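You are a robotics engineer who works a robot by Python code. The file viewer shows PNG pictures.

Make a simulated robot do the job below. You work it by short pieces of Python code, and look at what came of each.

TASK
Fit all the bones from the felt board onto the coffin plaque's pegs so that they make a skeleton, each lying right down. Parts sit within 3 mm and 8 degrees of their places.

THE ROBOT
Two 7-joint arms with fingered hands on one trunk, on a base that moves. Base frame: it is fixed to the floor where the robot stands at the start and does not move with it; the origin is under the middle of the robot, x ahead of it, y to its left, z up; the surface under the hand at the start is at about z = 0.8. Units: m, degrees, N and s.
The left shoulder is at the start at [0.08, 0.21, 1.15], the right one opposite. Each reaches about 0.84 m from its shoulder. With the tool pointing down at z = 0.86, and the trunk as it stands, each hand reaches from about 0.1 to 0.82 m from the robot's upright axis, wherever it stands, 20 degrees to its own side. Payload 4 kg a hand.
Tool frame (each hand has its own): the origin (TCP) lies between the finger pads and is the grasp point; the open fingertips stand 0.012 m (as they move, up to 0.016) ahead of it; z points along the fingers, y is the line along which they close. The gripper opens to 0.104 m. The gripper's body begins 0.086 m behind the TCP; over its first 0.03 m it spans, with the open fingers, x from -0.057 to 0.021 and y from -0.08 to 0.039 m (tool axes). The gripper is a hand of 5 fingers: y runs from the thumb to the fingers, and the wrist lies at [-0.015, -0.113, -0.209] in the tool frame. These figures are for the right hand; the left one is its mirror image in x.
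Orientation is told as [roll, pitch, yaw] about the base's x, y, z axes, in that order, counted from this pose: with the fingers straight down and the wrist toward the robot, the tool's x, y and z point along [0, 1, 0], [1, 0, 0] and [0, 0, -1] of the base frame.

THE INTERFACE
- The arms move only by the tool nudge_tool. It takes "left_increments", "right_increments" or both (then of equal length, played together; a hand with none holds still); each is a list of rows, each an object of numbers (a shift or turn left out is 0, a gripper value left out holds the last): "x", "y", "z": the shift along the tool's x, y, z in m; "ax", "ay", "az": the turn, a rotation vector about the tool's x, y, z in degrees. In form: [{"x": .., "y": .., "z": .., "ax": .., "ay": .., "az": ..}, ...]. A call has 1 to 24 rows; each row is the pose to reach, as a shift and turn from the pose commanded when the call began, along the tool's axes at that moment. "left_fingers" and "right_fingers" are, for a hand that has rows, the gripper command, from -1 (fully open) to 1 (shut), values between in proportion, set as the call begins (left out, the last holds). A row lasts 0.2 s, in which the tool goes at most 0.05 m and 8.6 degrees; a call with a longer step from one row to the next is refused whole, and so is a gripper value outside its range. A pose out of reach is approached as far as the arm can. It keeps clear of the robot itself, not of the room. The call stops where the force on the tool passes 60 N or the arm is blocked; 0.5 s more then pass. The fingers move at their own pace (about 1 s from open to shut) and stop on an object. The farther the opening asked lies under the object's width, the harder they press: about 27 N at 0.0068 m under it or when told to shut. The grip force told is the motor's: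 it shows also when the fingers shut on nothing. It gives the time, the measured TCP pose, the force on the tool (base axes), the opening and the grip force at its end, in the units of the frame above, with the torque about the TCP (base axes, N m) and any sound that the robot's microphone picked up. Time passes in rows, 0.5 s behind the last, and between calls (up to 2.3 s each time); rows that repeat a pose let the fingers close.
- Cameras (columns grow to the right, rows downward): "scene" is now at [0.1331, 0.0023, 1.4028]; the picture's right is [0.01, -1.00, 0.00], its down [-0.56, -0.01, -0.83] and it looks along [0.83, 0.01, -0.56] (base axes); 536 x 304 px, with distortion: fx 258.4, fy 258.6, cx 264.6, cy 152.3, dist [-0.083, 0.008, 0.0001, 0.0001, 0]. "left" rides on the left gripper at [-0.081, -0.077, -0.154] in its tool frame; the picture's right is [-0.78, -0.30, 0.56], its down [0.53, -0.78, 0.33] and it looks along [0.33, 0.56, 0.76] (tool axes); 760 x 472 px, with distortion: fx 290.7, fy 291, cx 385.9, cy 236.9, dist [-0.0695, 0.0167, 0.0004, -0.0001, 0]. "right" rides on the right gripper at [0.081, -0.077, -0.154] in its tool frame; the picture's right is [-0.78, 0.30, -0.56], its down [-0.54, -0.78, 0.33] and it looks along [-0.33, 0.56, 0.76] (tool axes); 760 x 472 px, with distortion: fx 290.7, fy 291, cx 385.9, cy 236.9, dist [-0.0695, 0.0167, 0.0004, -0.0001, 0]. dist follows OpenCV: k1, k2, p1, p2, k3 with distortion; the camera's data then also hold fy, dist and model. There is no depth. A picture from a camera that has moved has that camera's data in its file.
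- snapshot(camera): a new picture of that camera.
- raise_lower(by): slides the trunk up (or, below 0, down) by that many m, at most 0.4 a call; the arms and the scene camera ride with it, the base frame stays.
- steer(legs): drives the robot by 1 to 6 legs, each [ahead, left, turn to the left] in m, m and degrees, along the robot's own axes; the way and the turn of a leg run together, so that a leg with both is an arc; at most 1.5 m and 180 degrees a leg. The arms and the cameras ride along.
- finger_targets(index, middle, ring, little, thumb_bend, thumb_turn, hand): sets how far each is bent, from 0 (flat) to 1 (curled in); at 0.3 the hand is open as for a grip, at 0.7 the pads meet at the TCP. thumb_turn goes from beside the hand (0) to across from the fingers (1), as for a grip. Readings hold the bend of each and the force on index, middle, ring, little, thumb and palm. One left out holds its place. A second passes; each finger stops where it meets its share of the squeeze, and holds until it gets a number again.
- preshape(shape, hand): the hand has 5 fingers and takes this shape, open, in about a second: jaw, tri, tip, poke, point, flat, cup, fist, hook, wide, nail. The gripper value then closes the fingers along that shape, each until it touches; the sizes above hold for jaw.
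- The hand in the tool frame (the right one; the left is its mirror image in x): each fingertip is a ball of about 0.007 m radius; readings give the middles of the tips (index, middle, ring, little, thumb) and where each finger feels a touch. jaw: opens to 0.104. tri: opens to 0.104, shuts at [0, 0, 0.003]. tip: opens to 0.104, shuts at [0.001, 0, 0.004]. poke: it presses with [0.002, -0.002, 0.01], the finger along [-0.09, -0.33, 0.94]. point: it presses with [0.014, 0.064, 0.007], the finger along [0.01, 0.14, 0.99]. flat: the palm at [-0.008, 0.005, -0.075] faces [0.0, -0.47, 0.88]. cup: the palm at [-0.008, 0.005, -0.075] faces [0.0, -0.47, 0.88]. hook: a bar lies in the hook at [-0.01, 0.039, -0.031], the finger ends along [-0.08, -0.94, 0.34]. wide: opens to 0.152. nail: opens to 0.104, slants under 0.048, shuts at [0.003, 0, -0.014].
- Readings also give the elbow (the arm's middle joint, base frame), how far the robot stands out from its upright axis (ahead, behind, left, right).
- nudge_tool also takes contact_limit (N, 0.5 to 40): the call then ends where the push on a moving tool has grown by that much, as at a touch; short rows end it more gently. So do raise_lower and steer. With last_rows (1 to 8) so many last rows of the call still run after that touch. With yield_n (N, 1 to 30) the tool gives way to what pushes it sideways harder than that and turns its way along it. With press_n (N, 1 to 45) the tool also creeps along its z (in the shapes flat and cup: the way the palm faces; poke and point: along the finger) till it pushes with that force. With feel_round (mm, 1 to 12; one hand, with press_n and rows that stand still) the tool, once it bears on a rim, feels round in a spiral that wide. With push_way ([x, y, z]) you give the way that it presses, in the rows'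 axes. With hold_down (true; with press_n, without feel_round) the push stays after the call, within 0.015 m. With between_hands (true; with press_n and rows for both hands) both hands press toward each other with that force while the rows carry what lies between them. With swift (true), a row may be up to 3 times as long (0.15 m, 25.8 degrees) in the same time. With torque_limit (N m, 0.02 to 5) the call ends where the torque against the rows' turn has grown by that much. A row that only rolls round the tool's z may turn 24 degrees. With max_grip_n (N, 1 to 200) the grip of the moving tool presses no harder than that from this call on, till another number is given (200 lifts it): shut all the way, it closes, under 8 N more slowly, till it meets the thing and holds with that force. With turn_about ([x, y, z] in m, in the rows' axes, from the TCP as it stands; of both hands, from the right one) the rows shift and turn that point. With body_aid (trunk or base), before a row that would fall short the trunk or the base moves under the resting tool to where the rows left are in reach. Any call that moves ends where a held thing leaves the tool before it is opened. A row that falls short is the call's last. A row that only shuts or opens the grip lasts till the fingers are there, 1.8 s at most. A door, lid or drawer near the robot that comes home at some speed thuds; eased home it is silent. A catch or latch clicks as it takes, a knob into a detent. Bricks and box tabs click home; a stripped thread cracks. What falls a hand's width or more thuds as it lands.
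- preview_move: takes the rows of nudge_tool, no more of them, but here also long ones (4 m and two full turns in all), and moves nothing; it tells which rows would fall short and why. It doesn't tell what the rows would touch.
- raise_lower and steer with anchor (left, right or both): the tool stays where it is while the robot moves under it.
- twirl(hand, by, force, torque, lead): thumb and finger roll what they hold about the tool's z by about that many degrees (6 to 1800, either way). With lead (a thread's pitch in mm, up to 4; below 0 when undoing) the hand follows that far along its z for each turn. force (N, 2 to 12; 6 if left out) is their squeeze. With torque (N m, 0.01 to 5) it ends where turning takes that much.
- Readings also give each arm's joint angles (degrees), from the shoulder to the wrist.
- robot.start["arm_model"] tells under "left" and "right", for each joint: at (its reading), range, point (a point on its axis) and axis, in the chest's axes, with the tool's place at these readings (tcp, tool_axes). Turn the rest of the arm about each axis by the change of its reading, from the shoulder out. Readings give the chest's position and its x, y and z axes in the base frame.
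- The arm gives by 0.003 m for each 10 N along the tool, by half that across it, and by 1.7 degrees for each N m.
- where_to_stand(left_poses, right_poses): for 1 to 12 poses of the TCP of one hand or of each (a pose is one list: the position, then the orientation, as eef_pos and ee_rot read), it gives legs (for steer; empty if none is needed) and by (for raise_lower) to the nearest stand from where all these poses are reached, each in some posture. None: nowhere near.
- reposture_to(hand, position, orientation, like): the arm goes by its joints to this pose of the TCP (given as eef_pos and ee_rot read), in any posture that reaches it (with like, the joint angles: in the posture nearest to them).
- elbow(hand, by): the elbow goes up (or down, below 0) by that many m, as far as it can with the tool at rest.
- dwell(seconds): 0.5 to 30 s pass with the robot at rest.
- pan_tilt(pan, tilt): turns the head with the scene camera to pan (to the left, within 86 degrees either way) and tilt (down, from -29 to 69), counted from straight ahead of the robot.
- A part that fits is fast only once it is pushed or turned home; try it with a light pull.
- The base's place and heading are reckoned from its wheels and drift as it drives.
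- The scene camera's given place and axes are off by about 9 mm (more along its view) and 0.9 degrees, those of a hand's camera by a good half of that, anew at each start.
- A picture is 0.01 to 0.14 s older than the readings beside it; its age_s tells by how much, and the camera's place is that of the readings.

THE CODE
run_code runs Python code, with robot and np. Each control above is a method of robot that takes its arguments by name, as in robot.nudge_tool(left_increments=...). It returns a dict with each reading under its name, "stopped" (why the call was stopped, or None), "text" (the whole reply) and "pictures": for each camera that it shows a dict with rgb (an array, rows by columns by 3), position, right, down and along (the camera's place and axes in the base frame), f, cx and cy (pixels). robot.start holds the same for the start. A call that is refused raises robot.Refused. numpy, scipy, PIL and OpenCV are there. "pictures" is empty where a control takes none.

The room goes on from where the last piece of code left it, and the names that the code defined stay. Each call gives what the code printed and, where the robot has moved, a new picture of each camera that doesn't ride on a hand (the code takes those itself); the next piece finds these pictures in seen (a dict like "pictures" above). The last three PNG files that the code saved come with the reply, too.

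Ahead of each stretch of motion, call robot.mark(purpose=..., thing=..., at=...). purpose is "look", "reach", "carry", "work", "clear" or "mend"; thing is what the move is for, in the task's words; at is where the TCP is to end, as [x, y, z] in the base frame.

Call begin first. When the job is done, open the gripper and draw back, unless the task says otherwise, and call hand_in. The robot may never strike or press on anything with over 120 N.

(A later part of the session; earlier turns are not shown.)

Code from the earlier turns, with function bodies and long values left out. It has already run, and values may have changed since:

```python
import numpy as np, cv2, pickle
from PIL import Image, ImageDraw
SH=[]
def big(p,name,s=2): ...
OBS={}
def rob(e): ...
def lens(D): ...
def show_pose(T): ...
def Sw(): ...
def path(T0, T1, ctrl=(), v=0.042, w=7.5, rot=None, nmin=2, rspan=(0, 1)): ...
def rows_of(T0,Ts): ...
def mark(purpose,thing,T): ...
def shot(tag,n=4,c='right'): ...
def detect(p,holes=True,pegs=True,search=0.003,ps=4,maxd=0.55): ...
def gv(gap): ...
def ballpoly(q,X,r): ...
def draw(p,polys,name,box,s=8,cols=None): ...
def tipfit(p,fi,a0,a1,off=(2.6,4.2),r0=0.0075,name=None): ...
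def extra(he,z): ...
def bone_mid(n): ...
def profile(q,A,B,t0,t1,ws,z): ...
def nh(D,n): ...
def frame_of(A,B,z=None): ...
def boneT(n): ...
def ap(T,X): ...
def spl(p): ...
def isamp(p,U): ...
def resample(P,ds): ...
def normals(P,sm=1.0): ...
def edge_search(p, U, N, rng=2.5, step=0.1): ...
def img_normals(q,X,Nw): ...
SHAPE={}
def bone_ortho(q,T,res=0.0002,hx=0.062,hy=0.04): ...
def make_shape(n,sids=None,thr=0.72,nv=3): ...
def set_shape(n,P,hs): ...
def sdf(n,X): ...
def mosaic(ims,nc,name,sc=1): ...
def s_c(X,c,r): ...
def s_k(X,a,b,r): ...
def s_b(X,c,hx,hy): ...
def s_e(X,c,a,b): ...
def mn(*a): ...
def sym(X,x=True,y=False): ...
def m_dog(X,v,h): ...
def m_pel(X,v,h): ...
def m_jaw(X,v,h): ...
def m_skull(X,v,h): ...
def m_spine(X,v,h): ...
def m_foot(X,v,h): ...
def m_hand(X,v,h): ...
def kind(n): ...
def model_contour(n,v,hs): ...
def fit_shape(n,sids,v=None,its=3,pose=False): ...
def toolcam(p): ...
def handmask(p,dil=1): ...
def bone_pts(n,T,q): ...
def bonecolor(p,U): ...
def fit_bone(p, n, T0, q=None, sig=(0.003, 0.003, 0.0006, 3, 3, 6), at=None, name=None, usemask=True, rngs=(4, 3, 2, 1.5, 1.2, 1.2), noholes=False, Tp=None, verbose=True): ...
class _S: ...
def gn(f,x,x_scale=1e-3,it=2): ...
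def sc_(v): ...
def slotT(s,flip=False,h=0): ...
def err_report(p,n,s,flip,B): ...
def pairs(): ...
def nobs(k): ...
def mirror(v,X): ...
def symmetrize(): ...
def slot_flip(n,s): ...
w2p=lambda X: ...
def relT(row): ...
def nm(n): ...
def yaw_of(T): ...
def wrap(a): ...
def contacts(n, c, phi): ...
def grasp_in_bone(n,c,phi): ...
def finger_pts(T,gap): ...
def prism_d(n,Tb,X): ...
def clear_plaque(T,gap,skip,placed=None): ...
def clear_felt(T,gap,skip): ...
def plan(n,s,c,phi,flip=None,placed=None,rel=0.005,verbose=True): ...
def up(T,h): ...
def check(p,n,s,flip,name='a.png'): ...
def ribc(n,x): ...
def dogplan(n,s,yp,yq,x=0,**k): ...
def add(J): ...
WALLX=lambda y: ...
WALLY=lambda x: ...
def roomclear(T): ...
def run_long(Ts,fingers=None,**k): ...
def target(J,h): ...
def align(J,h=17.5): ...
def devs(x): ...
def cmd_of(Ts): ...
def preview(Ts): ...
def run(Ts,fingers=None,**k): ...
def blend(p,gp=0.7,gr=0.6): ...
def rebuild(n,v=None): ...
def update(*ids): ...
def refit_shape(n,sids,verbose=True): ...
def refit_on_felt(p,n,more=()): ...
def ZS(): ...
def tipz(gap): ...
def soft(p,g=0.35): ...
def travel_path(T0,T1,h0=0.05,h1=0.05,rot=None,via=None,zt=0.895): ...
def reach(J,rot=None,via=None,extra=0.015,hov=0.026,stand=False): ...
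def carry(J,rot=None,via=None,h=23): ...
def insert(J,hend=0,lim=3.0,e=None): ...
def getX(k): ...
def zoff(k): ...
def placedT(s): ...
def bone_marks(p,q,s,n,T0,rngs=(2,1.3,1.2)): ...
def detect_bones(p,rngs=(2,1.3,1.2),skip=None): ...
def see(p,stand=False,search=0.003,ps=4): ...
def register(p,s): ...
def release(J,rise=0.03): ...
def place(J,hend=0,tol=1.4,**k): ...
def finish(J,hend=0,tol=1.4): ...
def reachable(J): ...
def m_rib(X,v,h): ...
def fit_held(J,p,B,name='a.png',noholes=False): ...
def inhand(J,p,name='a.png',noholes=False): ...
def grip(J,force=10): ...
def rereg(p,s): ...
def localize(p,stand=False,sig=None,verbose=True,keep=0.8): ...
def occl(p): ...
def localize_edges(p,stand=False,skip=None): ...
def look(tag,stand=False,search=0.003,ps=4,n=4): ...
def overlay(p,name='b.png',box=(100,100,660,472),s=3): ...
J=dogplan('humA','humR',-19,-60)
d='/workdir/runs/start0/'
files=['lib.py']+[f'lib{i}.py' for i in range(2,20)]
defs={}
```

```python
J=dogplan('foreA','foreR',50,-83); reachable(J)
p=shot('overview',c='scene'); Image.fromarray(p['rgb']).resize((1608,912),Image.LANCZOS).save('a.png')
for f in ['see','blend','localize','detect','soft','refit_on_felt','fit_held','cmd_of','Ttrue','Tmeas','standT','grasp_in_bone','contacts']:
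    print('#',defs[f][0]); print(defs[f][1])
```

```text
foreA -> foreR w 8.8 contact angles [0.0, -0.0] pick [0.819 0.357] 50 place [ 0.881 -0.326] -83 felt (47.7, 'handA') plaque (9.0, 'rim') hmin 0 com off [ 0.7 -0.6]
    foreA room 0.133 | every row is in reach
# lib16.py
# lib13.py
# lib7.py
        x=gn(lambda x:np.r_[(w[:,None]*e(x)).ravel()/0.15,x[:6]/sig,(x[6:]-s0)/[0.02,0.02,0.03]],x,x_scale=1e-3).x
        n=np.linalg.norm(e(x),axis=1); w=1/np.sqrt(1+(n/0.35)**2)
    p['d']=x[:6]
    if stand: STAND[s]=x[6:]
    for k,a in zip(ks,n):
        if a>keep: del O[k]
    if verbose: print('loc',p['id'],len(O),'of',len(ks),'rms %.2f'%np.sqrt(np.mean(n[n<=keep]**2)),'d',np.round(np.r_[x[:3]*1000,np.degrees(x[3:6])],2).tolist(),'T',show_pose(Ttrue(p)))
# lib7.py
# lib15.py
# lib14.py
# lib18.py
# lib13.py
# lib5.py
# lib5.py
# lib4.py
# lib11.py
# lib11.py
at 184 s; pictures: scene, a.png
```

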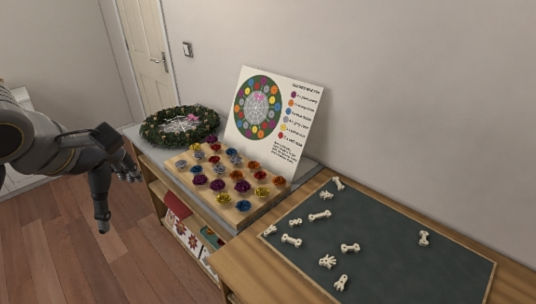

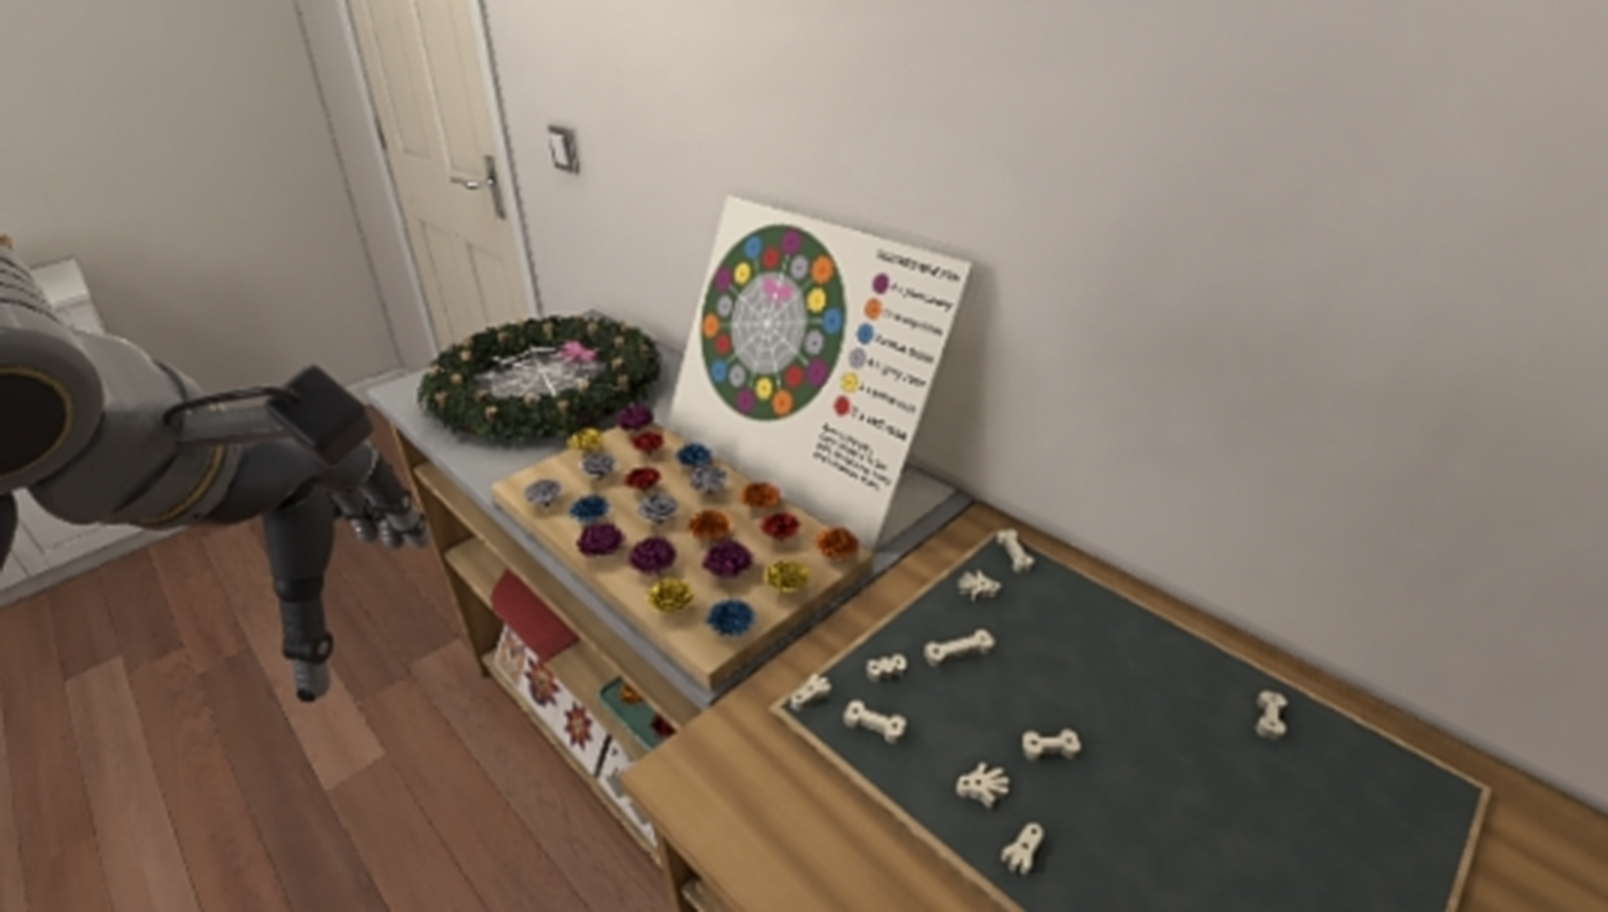

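```python
p=reach(J); print(FITINFO[1].sum(),len(FITINFO[0]))
```

```text
run 18 rows; stopped None | off [1.7, -1.1, -0.5, 0.1, -0.0, -0.1] | F [-0.1, -0.4, -0.7] gap 0.0233 grip 0.1 q [38, 35, -47, 82, 21, -70, 8] elb [0.62, 0.01, 0.96] t 188.7 
loc 89 17 of 17 rms 0.09 d [-0.67, 0.51, 0.03, -0.01, -0.01, 0.01] T [0.8184, 0.3573, 0.8484, -0.03, 0.12, 50.33]
   marks {'h': 17, 'p': 0, 'b': 0}
   actual-aimed [-0.8, 0.4, 0.4] [-0.11, 0.06, 0.06]  actual-commanded [-0.8, 0.4, 0.4] [-0.11, 0.06, 0.06]
shape foreA [0.94, 4.37, 7.72, 4.33] hole r 2.97 shift [-0.09, 0.01] 0.11
fit foreA pts 258 of 264 rms 0.14 move [0.34, 0.28, -0.72, 0.37, -0.21, -0.1] sd [0.14, 0.13, 0.32, 0.36, 0.25, 0.13]
258 341
at 189 s; pictures: scene, a.png
```

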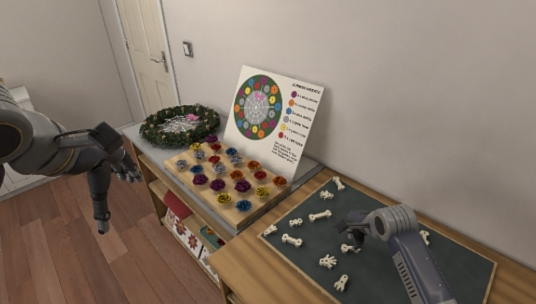

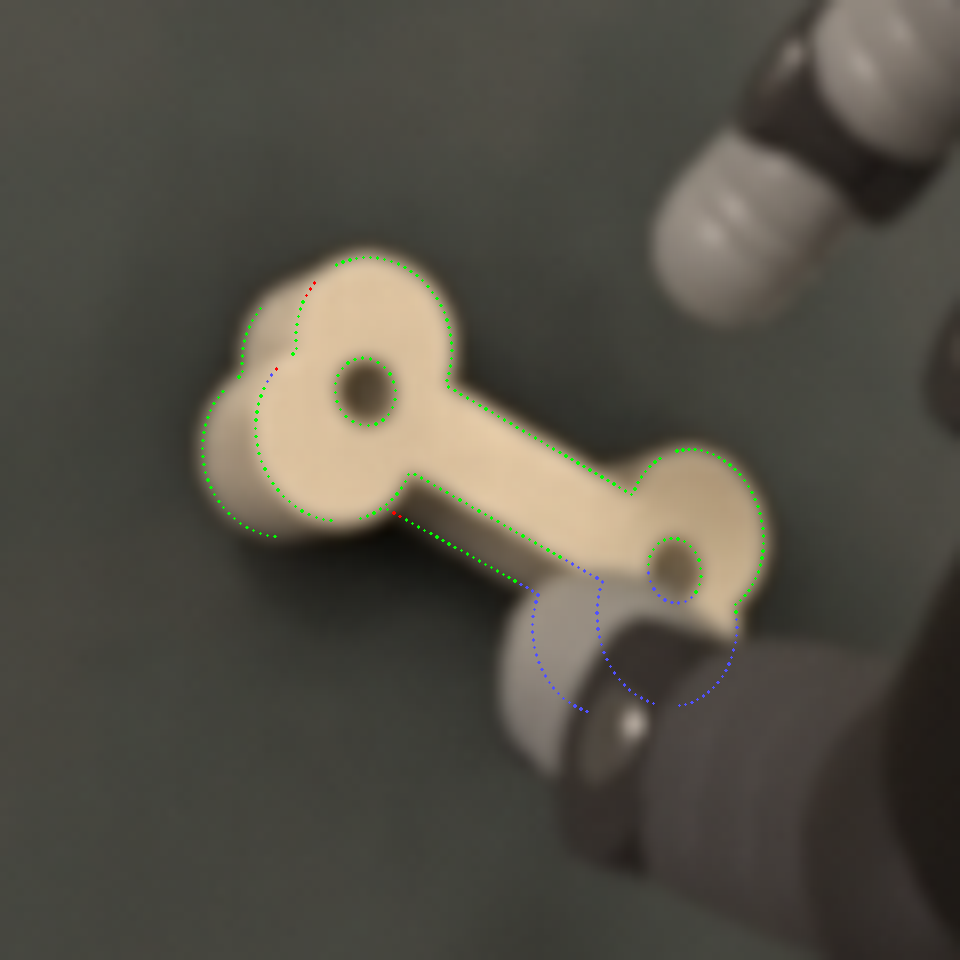

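```python
p=grip(J)
```

```text
run 4 rows; stopped None | off [-0.5, -0.5, 1.1, 0.1, -0.0, -0.0] | F [-0.4, 0.3, 0.5] gap 0.0233 grip 0.1 q [39, 34, -49, 80, 20, -65, 8] elb [0.61, 0.01, 0.95] t 189.9 
loc 90 14 of 14 rms 0.14 d [0.46, -0.17, -0.54, 0.03, 0.04, 0.02] T [0.8186, 0.3566, 0.8212, -0.0, 0.14, 50.31]
   marks {'h': 14, 'p': 0, 'b': 0}
   actual-aimed [-0.5, -0.3, -0.3] [-0.11, 0.09, -0.06]  actual-commanded [-0.7, -0.2, -0.2] [-0.16, 0.11, -0.03]
run 3 rows; stopped None | off [-0.6, -0.1, 0.8, 0.0, 0.0, -0.1] | F [0.5, -0.4, 0.5] gap 0.0049 grip 10.3 q [39, 34, -49, 80, 20, -65, 8] elb [0.61, 0.01, 0.95] t 191.8 
[10.2, 0.0, 0.0, 0.0, 9.8, 0.1] [0.0011, 0.0076, 0.0043] [0.0, -0.0099, 0.0024] [[0.0007, 0.0037, 0.0045], None, None, None, [-0.0004, -0.0045, 0.0028]]
loc 91 12 of 12 rms 0.12 d [0.42, -0.24, -0.41, 0.0, 0.06, 0.03] T [0.8186, 0.3565, 0.8212, 0.02, 0.12, 50.3]
   marks {'h': 12, 'p': 0, 'b': 0}
   actual-aimed [-0.2, -0.1, -0.1] [-0.02, 0.04, -0.03]  actual-commanded [-0.6, -0.3, -0.3] [-0.13, 0.11, -0.04]
fit foreA pts 182 of 202 rms 0.17 move [0.17, -0.33, 0.04, -1.0, 0.55, 3.02] sd [0.1, 0.1, 0.2, 0.4, 0.22, 0.14]
at 192 s; pictures: scene, a.png
```

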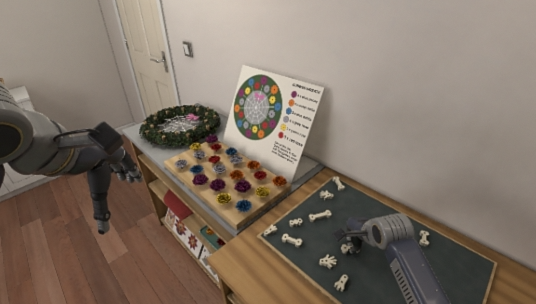

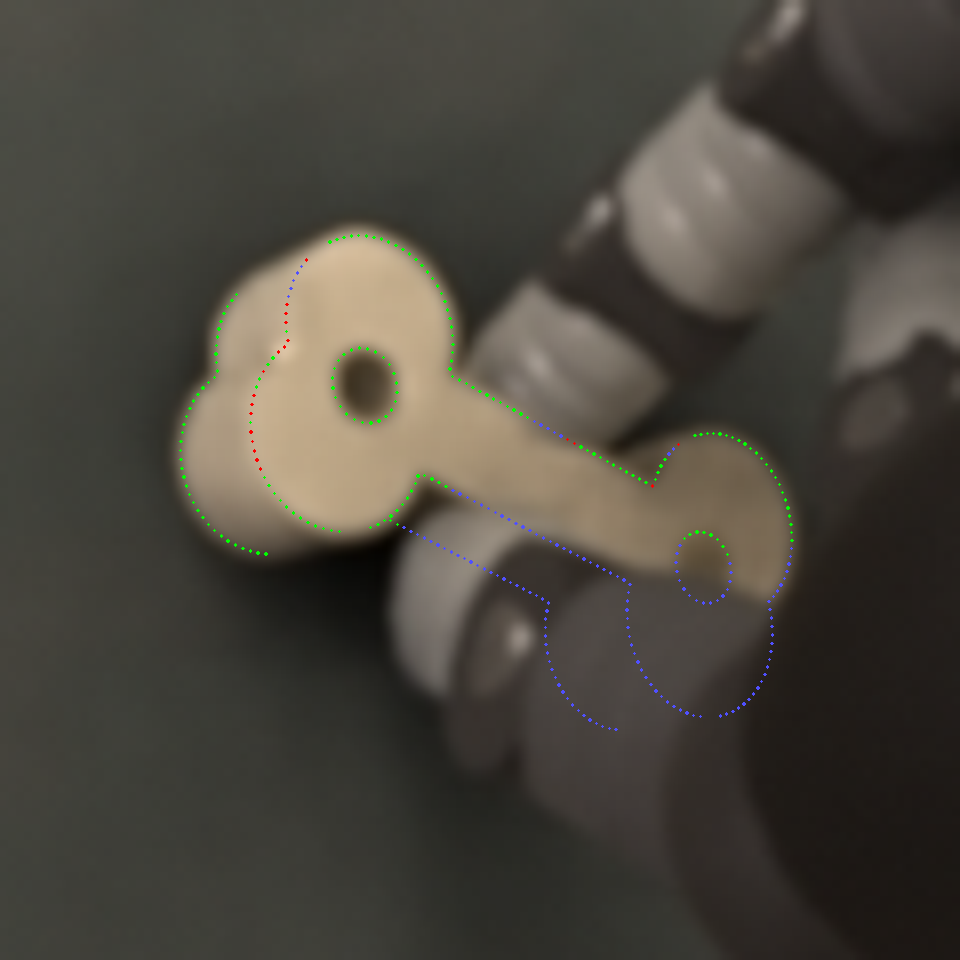

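```python
p=place(J)
```

```text
run 21 rows; stopped None | off [1.0, 0.2, 0.1, -0.1, 0.2, -0.1] | F [0.1, 0.0, 0.8] gap 0.0033 grip 9.7 q [84, 39, -15, 67, -24, -87, 61] elb [0.59, -0.11, 0.96] t 197.2 
loc 92 7 of 7 rms 0.20 d [0.23, 0.03, -0.46, 0.02, 0.05, -0.08] T [0.882, -0.3258, 0.853, -0.2, -0.92, -86.38]
   marks {'h': 0, 'p': 1, 'b': 6}
   edges 606 of 613 rms 0.20 pegs 1 change [-0.08, -0.11, -0.12] sd [0.05, 0.05, 0.12]
   actual-aimed [0.7, 0.2, 0.3] [0.01, -0.29, 0.04]  actual-commanded [0.7, 0.2, 0.3] [0.01, -0.29, 0.04]
fit foreA pts 161 of 178 rms 0.15 move [-0.42, -0.32, 0.11, 0.37, 1.39, 1.37] sd [0.1, 0.11, 0.2, 0.51, 0.23, 0.16]
hole bottoms - pegs (dx,dy,height) [[1.53, -0.51, 23.72], [1.44, 0.46, 23.03]] tilt [-1.2  1.3]
run 2 rows; stopped None | off [0.4, -0.7, 0.1, -0.1, -0.3, 0.5] | F [-0.5, 0.1, -0.6] gap 0.0033 grip 10.2 q [84, 40, -15, 65, -23, -87, 59] elb [0.59, -0.11, 0.97] t 198.0 
loc 93 9 of 9 rms 0.23 d [-0.14, 0.39, 0.07, -0.02, 0.03, -0.18] T [0.8811, -0.3256, 0.8468, -1.65, 0.37, -85.08]
   marks {'h': 0, 'p': 1, 'b': 8}
   edges 624 of 627 rms 0.20 pegs 1 change [-0.04, -0.06, 0.02] sd [0.04, 0.05, 0.11]
   actual-aimed [0.3, 0.4, -0.5] [-0.11, 0.28, -0.28]  actual-commanded [0.5, 0.4, -0.4] [-0.1, 0.13, -0.26]
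fit foreA pts 163 of 179 rms 0.15 move [-0.4, -0.3, 0.1, 0.11, 1.31, 1.38] sd [0.1, 0.1, 0.2, 0.51, 0.23, 0.15]
hole bottoms - pegs (dx,dy,height) [[0.24, 0.29, 16.9], [0.22, 0.46, 17.12]] tilt [ 0.4 -0.1]
end height 0.2
run 11 rows; stopped None | off [-0.7, -0.7, -1.1, 0.1, -0.0, -0.0] | F [0.2, 0.4, 0.6] gap 0.0044 grip 10.2 q [84, 38, -15, 64, -23, -84, 60] elb [0.59, -0.11, 0.96] t 200.4 
[10.5, 0.1, 0.0, 0.1, 10.5, 0.0]
<string>:40: RuntimeWarning: invalid value encountered in divide
Traceback (most recent call last):
  File "code89", line 1, in <module>
    p=place(J)
numpy.linalg.LinAlgError: SVD did not converge in Linear Least Squares
at 200 s; pictures: scene, a.png
```

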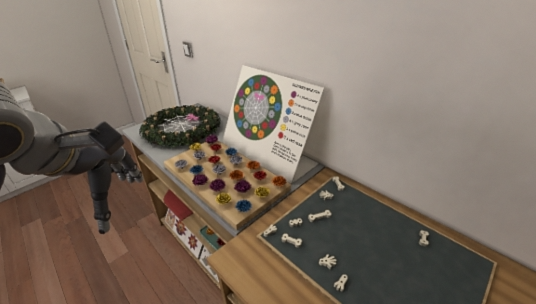

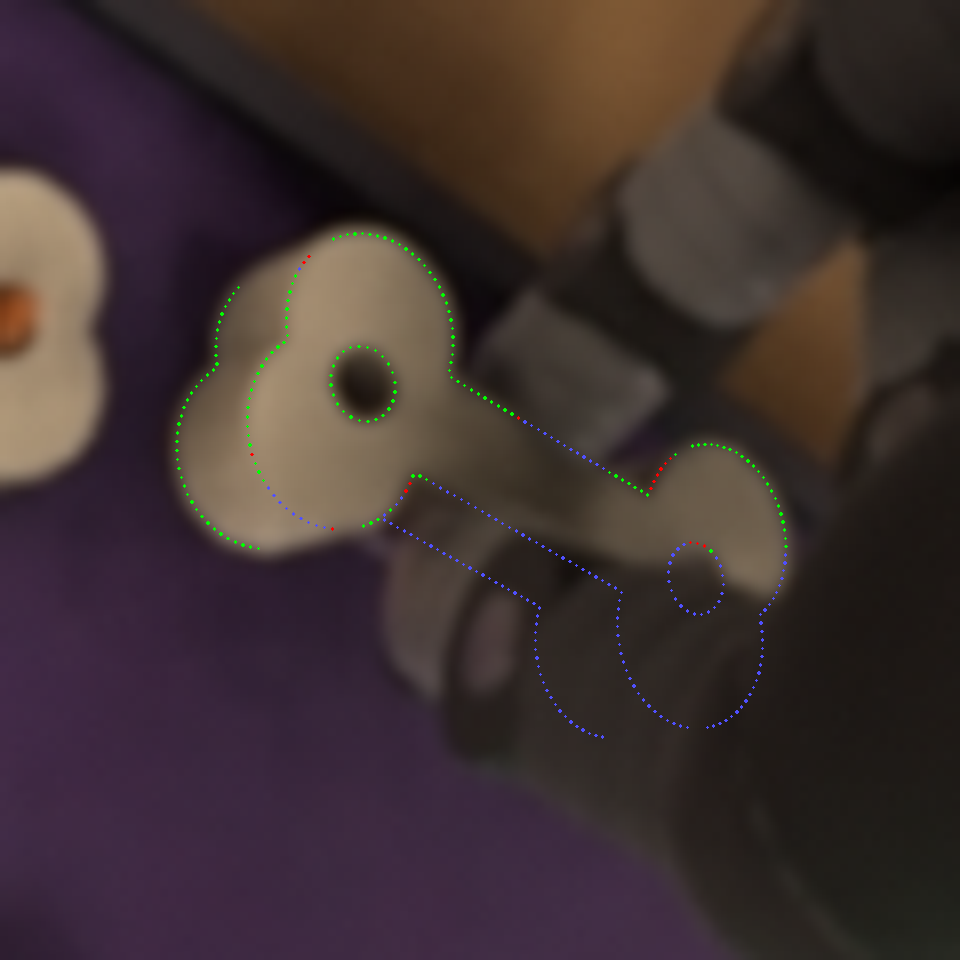

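```python
p=SH[max(SH)] if isinstance(SH,dict) else SH[-1]
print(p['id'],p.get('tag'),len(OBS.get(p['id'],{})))
big(p,'a.png')
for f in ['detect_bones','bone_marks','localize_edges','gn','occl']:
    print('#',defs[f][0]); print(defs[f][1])
```

```text
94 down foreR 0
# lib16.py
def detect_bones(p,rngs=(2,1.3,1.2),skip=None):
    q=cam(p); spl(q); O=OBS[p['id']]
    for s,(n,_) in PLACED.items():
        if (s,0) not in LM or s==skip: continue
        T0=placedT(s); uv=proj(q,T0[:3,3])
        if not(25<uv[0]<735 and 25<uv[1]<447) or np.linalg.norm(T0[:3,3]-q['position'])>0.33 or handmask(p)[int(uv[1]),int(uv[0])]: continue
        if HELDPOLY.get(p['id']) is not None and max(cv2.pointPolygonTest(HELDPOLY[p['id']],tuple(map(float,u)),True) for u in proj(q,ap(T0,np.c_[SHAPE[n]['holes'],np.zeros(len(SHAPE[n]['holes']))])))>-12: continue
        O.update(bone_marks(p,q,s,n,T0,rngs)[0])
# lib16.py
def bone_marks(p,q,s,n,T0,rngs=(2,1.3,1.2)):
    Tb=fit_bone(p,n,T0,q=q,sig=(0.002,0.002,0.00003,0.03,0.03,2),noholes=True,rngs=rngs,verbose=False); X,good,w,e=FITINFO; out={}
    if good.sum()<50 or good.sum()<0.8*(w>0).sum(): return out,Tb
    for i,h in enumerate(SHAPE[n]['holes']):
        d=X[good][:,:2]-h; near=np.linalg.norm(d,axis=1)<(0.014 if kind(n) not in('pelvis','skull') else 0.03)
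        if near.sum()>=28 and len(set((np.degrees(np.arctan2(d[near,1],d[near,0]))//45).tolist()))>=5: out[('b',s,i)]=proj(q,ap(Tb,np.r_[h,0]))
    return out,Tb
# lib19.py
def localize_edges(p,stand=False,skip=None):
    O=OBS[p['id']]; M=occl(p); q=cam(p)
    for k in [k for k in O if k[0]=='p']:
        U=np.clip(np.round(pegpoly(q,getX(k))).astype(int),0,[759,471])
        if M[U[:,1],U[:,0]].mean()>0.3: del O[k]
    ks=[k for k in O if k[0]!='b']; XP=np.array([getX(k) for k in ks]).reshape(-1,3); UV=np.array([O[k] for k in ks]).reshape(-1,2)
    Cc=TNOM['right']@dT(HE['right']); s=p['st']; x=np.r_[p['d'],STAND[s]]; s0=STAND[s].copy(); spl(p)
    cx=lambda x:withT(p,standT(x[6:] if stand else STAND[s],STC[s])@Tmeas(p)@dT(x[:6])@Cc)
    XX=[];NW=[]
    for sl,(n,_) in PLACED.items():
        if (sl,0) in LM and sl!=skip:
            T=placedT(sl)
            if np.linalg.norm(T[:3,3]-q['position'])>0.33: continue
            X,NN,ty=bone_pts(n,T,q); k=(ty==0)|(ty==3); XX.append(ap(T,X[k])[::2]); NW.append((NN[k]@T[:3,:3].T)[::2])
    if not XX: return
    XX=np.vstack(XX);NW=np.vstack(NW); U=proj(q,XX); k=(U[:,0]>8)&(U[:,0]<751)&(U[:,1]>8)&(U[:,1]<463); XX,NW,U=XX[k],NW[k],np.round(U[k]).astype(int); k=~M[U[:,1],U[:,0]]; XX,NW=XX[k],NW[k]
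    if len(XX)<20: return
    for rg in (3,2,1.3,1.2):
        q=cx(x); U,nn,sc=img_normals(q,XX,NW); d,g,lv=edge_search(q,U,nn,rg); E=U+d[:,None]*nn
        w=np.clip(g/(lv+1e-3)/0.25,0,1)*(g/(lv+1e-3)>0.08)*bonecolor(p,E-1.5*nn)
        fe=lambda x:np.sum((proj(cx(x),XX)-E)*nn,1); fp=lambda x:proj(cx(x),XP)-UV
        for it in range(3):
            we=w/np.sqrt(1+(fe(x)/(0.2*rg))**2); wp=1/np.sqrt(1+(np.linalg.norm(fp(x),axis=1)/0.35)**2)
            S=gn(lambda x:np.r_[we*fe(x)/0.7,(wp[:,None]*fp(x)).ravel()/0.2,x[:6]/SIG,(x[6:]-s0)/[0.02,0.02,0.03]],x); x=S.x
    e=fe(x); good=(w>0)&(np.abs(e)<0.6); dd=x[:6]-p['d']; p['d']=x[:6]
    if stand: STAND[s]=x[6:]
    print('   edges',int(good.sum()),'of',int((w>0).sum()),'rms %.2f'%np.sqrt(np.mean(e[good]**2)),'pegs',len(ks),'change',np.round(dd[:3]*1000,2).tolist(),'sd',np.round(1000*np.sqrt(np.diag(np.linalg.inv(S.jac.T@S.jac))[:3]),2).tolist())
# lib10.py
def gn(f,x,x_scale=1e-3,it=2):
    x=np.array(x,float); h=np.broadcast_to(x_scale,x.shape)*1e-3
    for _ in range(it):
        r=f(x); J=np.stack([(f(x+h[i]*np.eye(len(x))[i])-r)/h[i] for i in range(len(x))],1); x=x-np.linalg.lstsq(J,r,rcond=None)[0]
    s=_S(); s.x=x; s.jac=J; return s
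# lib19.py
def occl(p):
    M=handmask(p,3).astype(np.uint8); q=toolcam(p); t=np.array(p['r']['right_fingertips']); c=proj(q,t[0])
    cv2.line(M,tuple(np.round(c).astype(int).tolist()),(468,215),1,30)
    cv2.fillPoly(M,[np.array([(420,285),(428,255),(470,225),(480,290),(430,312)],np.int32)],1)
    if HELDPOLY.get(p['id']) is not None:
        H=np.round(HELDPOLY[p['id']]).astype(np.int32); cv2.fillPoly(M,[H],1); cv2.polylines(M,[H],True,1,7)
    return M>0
at 200 s; pictures: a.png
```

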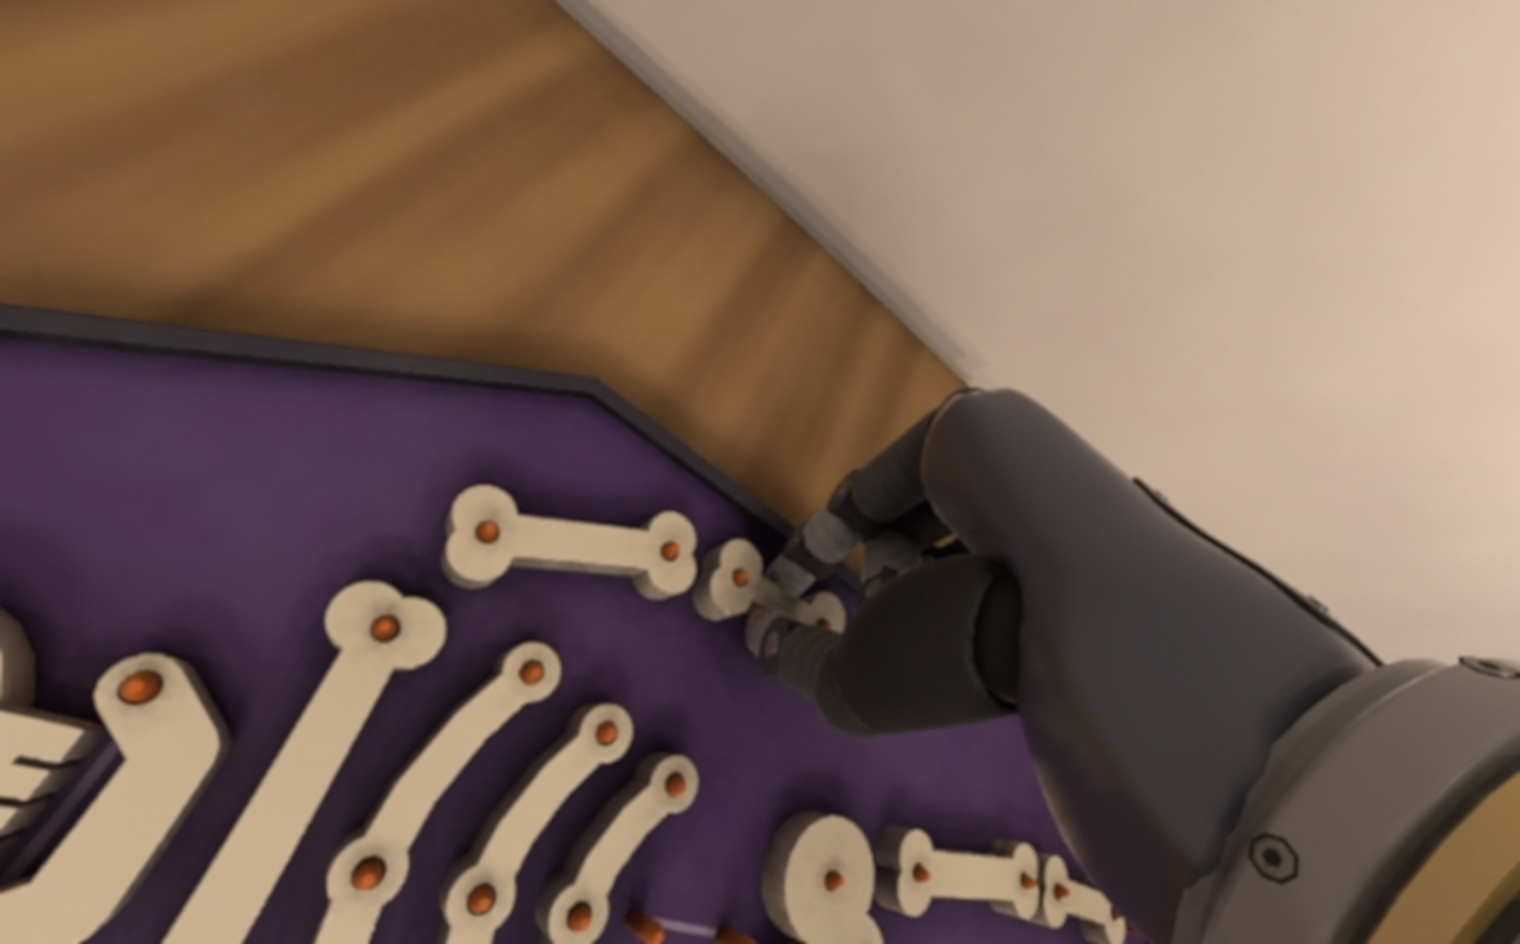

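```python
_bm=bone_marks
def bone_marks(p,q,s,n,T0,rngs=(2,1.3,1.2)):
    try: return _bm(p,q,s,n,T0,rngs)
    except Exception as ex:
        print('   (bone_marks failed for',s,type(ex).__name__,')'); return {},T0
see(p); localize_edges(p); blend(p); e=inhand(J,p,noholes=True)
Image.open('a.png').save('b.png')
assert e[:,2].max()<3.5 and np.abs(e[:,:2]).max()<1.3
p=release(J)
```

```text
(bone_marks failed for collar LinAlgError )
   (bone_marks failed for collar LinAlgError )
loc 94 4 of 4 rms 0.18 d [0.58, 0.18, 0.48, 0.01, -0.02, -0.02] T [0.8807, -0.3261, 0.8301, -1.31, 0.36, -84.81]
   marks {'h': 0, 'p': 0, 'b': 4}
   edges 546 of 548 rms 0.20 pegs 0 change [0.03, -0.06, -0.16] sd [0.04, 0.04, 0.11]
   actual-aimed [-0.0, -0.2, 0.3] [0.13, -0.0, 0.08]  actual-commanded [0.3, 0.0, 0.1] [0.09, 0.01, -0.03]
fit foreA pts 134 of 143 rms 0.18 move [-0.27, -0.14, 0.09, -0.49, 1.33, 1.55] sd [0.12, 0.11, 0.21, 0.47, 0.25, 0.15]
hole bottoms - pegs (dx,dy,height) [[-0.15, -0.16, 0.48], [-0.13, -0.31, 0.45]] tilt [ 0.  -0.7]
pinch middle off by 0.2
run 5 rows; stopped None | off [-0.7, 1.0, 0.7, -0.0, -0.1, 0.0] | F [-0.4, 0.5, -0.1] gap 0.0153 grip 0.0 q [84, 40, -14, 67, -23, -88, 57] elb [0.6, -0.11, 0.97] t 202.5 
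loc 95 11 of 11 rms 0.29 d [0.62, -0.34, -0.32, -0.02, 0.02, -0.12] T [0.8806, -0.3262, 0.8593, -1.31, 0.29, -84.72]
   marks {'h': 0, 'p': 2, 'b': 9}
   edges 660 of 664 rms 0.19 pegs 2 change [-0.01, -0.0, -0.02] sd [0.05, 0.06, 0.12]
   actual-aimed [-0.2, -0.2, -0.8] [0.04, 0.04, 0.07]  actual-commanded [0.0, -0.1, -0.8] [0.06, 0.04, 0.02]
fit foreA pts 192 of 194 rms 0.16 move [0.07, -0.2, -0.11, 0.22, 0.63, 0.35] sd [0.19, 0.17, 0.42, 0.37, 0.33, 0.15]
hole bottoms - pegs (dx,dy,height) [[0.03, 0.27, 0.08], [0.06, 0.05, -0.3]] tilt [-0.6  0.1]
at 203 s; pictures: scene, b.png, a.png
```

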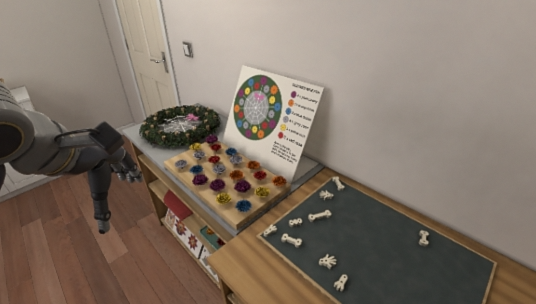

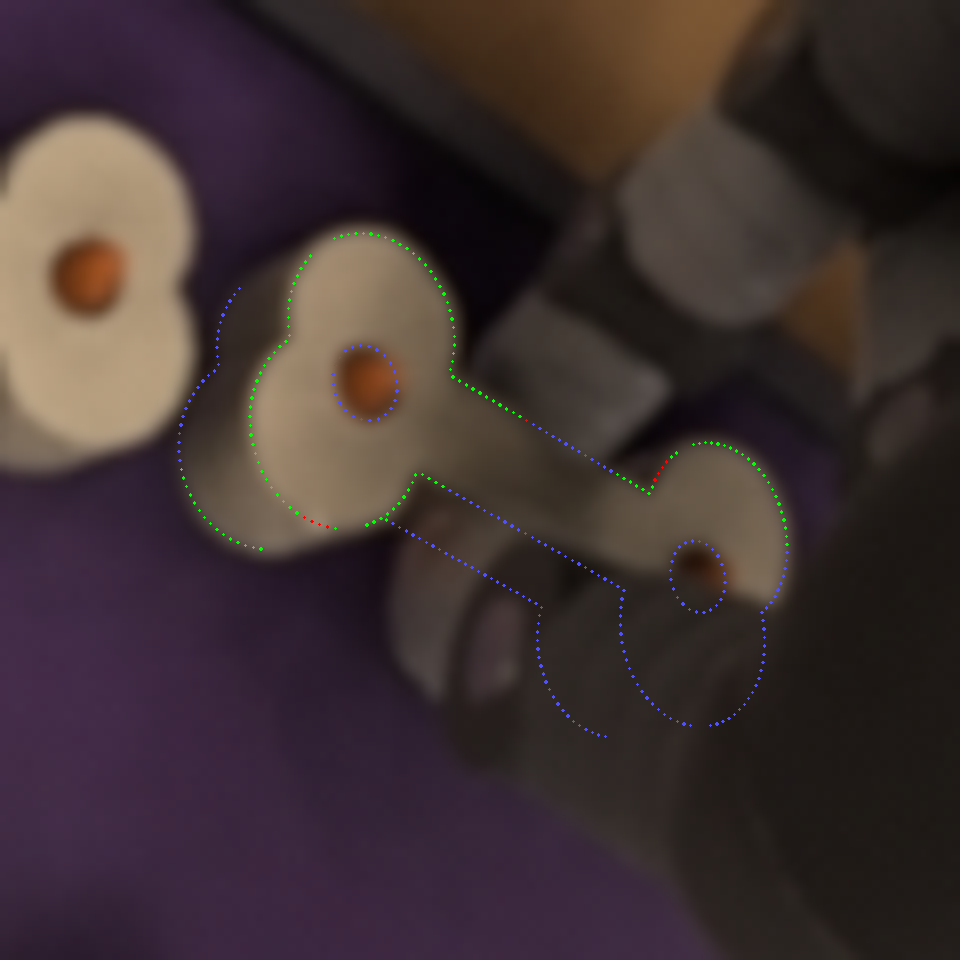

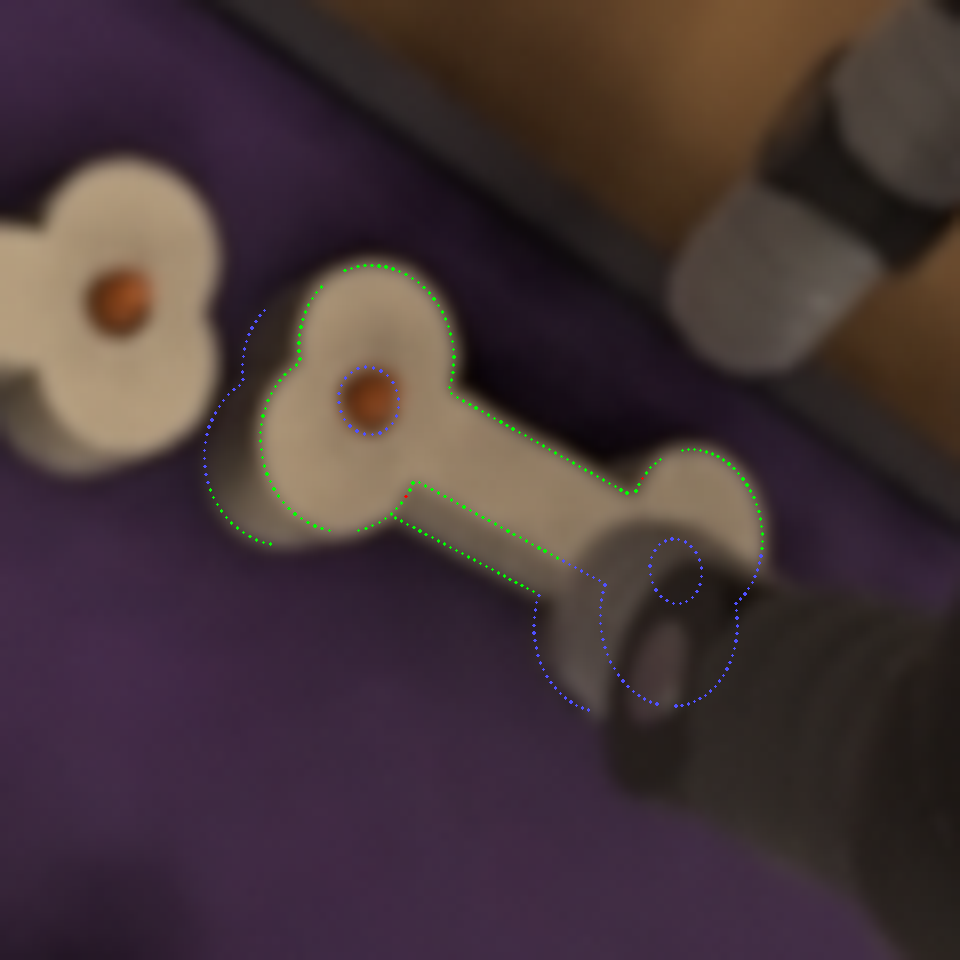

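```python
for x in (-0.006,-0.005,-0.004,-0.0035,-0.003,-0.0025,-0.002,-0.001,0,0.002,0.004,0.006):
    print(x,end=' '); J=plan('handA','handR',(x,0),90)
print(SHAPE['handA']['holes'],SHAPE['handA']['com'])
def drawplan(n,Js,name='a.png',sc=14000):
    im=np.full((900,900,3),255,np.uint8); f=lambda X:np.round(np.array(X)[...,:2]*[sc,-sc]+450).astype(np.int32)
    cv2.fillPoly(im,[f(SHAPE[n]['P'])],(220,200,160))
    for h in SHAPE[n]['holes']: cv2.circle(im,tuple(f(h).tolist()),int(0.003*sc),(0,0,0),1)
    cv2.circle(im,tuple(f(SHAPE[n]['com']).tolist()),4,(255,0,0),-1)
    for J in Js:
        cc,w,an=contacts(n,J['c'],J['phi']); u=np.array([np.cos(np.radians(J['phi'])),np.sin(np.radians(J['phi']))])
        cv2.circle(im,tuple(f(cc+u*(w/2+0.007)).tolist()),int(0.007*sc),(0,0,255),1); cv2.circle(im,tuple(f(cc-u*(w/2+0.008)).tolist()),int(0.008*sc),(0,150,0),1)
    Image.fromarray(im).save(name)
drawplan('handA',[plan('handA','handR',(x,0),90,verbose=False) for x in (-0.0035,)])
bone_ortho
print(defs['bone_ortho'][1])
```

```text
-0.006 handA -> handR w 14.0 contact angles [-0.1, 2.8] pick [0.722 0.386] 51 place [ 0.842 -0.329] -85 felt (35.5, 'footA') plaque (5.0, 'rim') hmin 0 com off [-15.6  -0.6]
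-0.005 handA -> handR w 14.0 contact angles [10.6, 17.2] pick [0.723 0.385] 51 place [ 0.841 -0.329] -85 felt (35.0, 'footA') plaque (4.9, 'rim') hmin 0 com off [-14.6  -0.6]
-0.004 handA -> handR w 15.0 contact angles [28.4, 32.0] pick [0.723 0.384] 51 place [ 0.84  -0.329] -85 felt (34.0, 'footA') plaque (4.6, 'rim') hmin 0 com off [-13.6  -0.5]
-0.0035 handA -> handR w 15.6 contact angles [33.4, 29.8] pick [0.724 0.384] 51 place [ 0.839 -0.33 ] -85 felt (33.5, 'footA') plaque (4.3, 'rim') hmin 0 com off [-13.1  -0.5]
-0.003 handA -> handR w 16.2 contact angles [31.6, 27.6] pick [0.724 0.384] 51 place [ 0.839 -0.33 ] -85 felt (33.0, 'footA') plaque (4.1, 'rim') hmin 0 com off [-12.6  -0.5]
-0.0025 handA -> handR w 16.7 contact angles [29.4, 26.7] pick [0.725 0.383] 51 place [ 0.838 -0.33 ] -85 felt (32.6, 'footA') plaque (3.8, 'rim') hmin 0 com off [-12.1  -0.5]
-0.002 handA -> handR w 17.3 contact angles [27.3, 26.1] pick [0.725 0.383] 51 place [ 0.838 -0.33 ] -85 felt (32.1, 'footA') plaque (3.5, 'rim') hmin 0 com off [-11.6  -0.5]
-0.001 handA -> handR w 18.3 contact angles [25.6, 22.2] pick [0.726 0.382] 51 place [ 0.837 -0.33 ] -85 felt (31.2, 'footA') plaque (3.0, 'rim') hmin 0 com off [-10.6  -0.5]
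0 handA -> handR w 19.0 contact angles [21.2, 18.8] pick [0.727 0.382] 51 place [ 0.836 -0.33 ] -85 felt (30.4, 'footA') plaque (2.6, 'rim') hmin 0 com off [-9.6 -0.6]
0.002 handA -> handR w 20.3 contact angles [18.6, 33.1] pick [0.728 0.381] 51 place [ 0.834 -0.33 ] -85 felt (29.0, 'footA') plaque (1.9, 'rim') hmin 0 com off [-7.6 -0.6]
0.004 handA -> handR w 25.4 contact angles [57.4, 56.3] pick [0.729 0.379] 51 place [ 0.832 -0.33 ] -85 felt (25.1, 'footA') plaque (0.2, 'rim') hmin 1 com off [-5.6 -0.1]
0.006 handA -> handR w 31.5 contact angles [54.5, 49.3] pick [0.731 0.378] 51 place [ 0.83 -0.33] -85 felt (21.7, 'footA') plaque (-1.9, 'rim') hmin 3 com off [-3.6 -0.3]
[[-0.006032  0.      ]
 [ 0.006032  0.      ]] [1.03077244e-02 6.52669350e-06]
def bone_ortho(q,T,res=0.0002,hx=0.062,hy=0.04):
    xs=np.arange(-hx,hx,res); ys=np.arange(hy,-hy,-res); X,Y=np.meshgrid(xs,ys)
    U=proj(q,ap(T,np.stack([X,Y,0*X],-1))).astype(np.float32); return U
at 203 s; pictures: a.png
```

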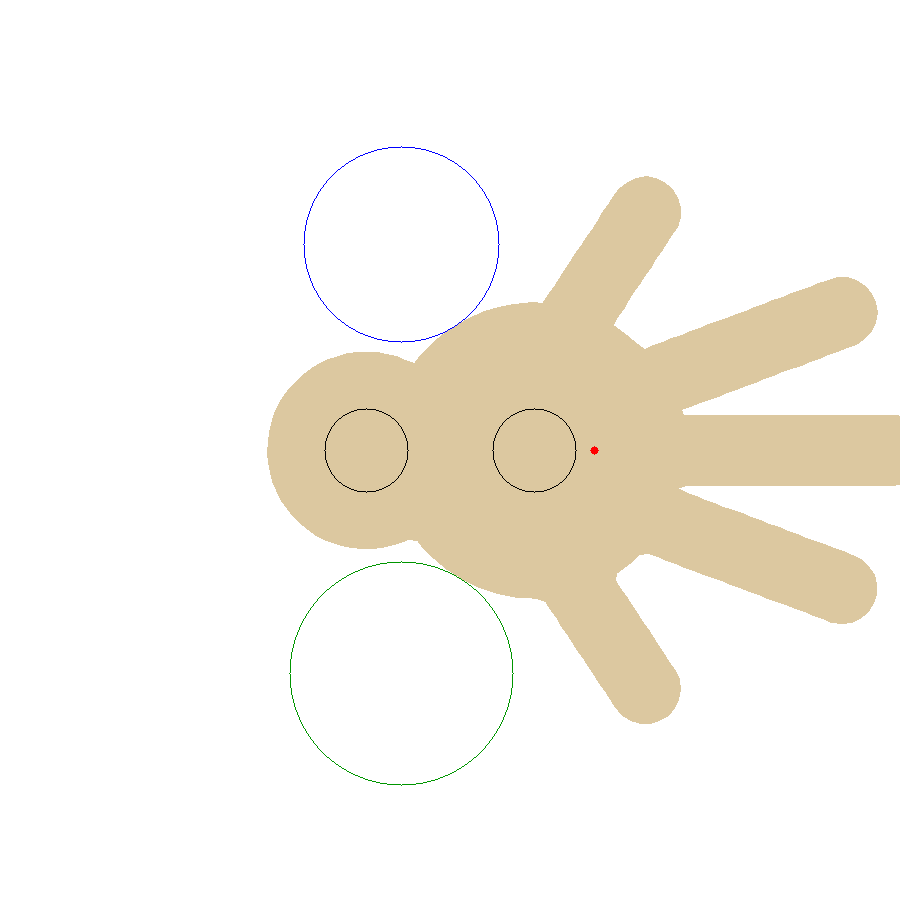

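```python
J=plan('handA','handR',(-0.005,0),90); reachable(J)
p=reach(J); print(FITINFO[1].sum(),len(FITINFO[0]))
```

```text
handA -> handR w 14.0 contact angles [10.6, 17.2] pick [0.723 0.385] 51 place [ 0.841 -0.329] -85 felt (35.0, 'footA') plaque (4.9, 'rim') hmin 0 com off [-14.6  -0.6]
    handA room 0.132 | every row is in reach
run 20 rows; stopped None | off [0.1, 0.2, 0.5, -0.2, 0.2, -0.1] | F [1.0, 0.8, 0.3] gap 0.0291 grip 0.0 q [33, 29, -54, 93, 11, -75, 22] elb [0.59, 0.02, 0.94] t 207.5 
loc 96 13 of 13 rms 0.09 d [-0.15, -0.69, 0.67, 0.02, -0.01, -0.01] T [0.7216, 0.3856, 0.847, 0.16, -0.11, 51.05]
   marks {'h': 13, 'p': 0, 'b': 0}
   actual-aimed [-1.0, 0.8, -0.9] [0.19, 0.06, 0.0]  actual-commanded [-1.0, 0.8, -0.9] [0.19, 0.06, 0.0]
shape handA [6.93, 6.1, 10.42, 31.78, 2.61, 27.92, 9.95, 13.84, 16.93, 9.8, 3.07, 7.2, 7.45] hole r 2.80 shift [-0.08, 0.01] -0.27
fit handA pts 231 of 245 rms 0.15 move [-0.03, -0.02, 0.03, -0.12, -0.08, -0.02] sd [0.24, 0.21, 0.51, 0.45, 0.35, 0.15]
231 412
at 208 s; pictures: scene, a.png
```

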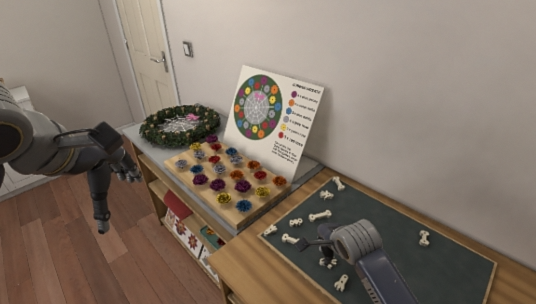

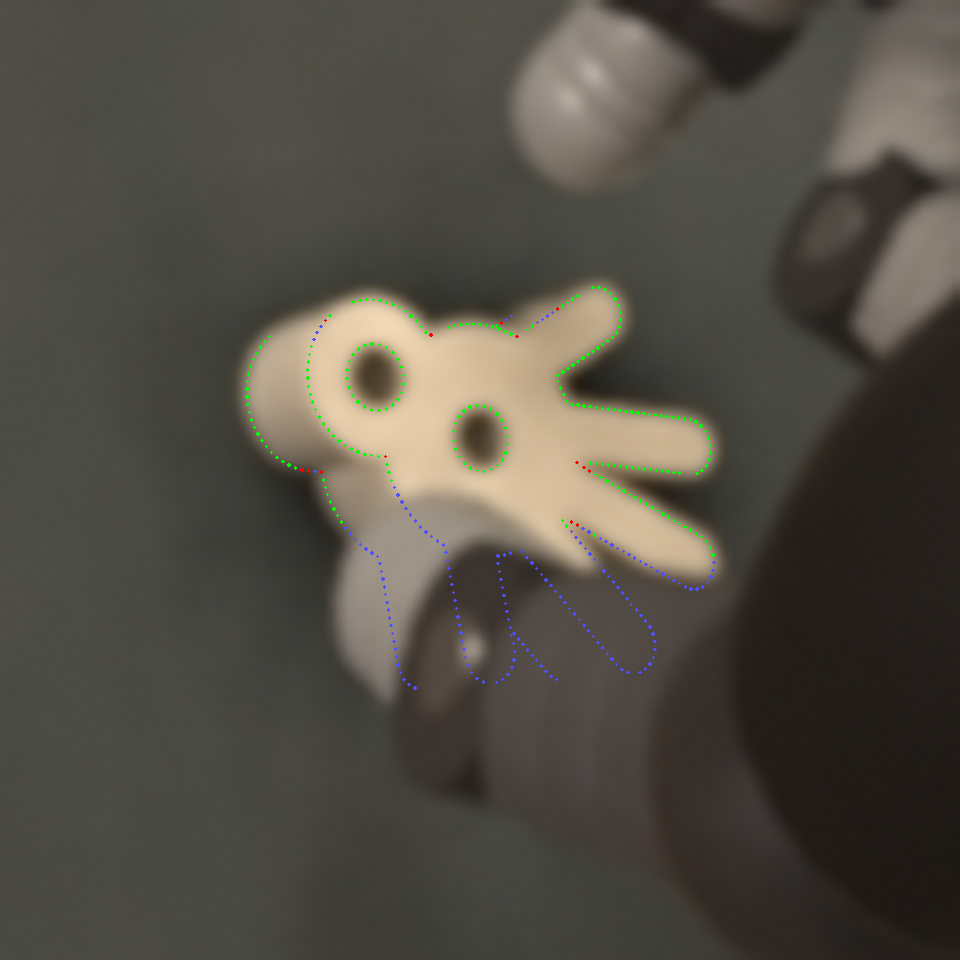

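```python
op=J['open']; J=plan('handA','handR',(-0.005,0),90); J['open']=op
p=grip(J)
```

```text
handA -> handR w 13.8 contact angles [7.7, 10.3] pick [0.723 0.385] 51 place [ 0.841 -0.329] -85 felt (35.2, 'footA') plaque (5.0, 'rim') hmin 0 com off [-14.9  -0.6]
run 4 rows; stopped None | off [0.9, -1.2, 0.3, 0.0, -0.0, -0.3] | F [-0.9, 0.1, 0.1] gap 0.0291 grip 0.0 q [35, 26, -56, 90, 9, -70, 21] elb [0.58, 0.01, 0.94] t 208.8 
loc 97 13 of 13 rms 0.10 d [-0.49, 0.89, -0.13, -0.02, 0.11, 0.04] T [0.7222, 0.3845, 0.8209, 0.14, -0.1, 51.03]
   marks {'h': 13, 'p': 0, 'b': 0}
   actual-aimed [-0.4, -0.4, -0.6] [0.16, 0.04, 0.2]  actual-commanded [-0.7, -0.2, -0.9] [0.24, 0.07, 0.2]
run 3 rows; stopped None | off [1.1, -0.9, -0.0, 0.1, 0.0, -0.1] | F [-0.2, -0.2, -0.3] gap 0.0092 grip 9.9 q [35, 26, -56, 90, 9, -70, 21] elb [0.58, 0.01, 0.94] t 210.5 
[8.7, 0.0, 0.0, 0.0, 8.7, 0.1] [0.0008, 0.0093, 0.0035] [0.0001, -0.0125, 0.0023] [[0.0001, 0.0065, 0.0049], None, None, None, [-0.0008, -0.0068, 0.003]]
loc 98 11 of 11 rms 0.09 d [-0.46, 0.89, -0.19, -0.02, 0.06, 0.03] T [0.7219, 0.3846, 0.8209, 0.14, -0.08, 51.04]
   marks {'h': 11, 'p': 0, 'b': 0}
   actual-aimed [-0.4, -0.0, -0.2] [0.06, 0.03, 0.09]  actual-commanded [-0.9, -0.1, -0.8] [0.22, 0.08, 0.2]
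fit handA pts 119 of 127 rms 0.22 move [0.92, -0.44, 0.02, -0.63, 0.04, 4.59] sd [0.15, 0.14, 0.24, 0.53, 0.46, 0.19]
at 210 s; pictures: scene, a.png
```

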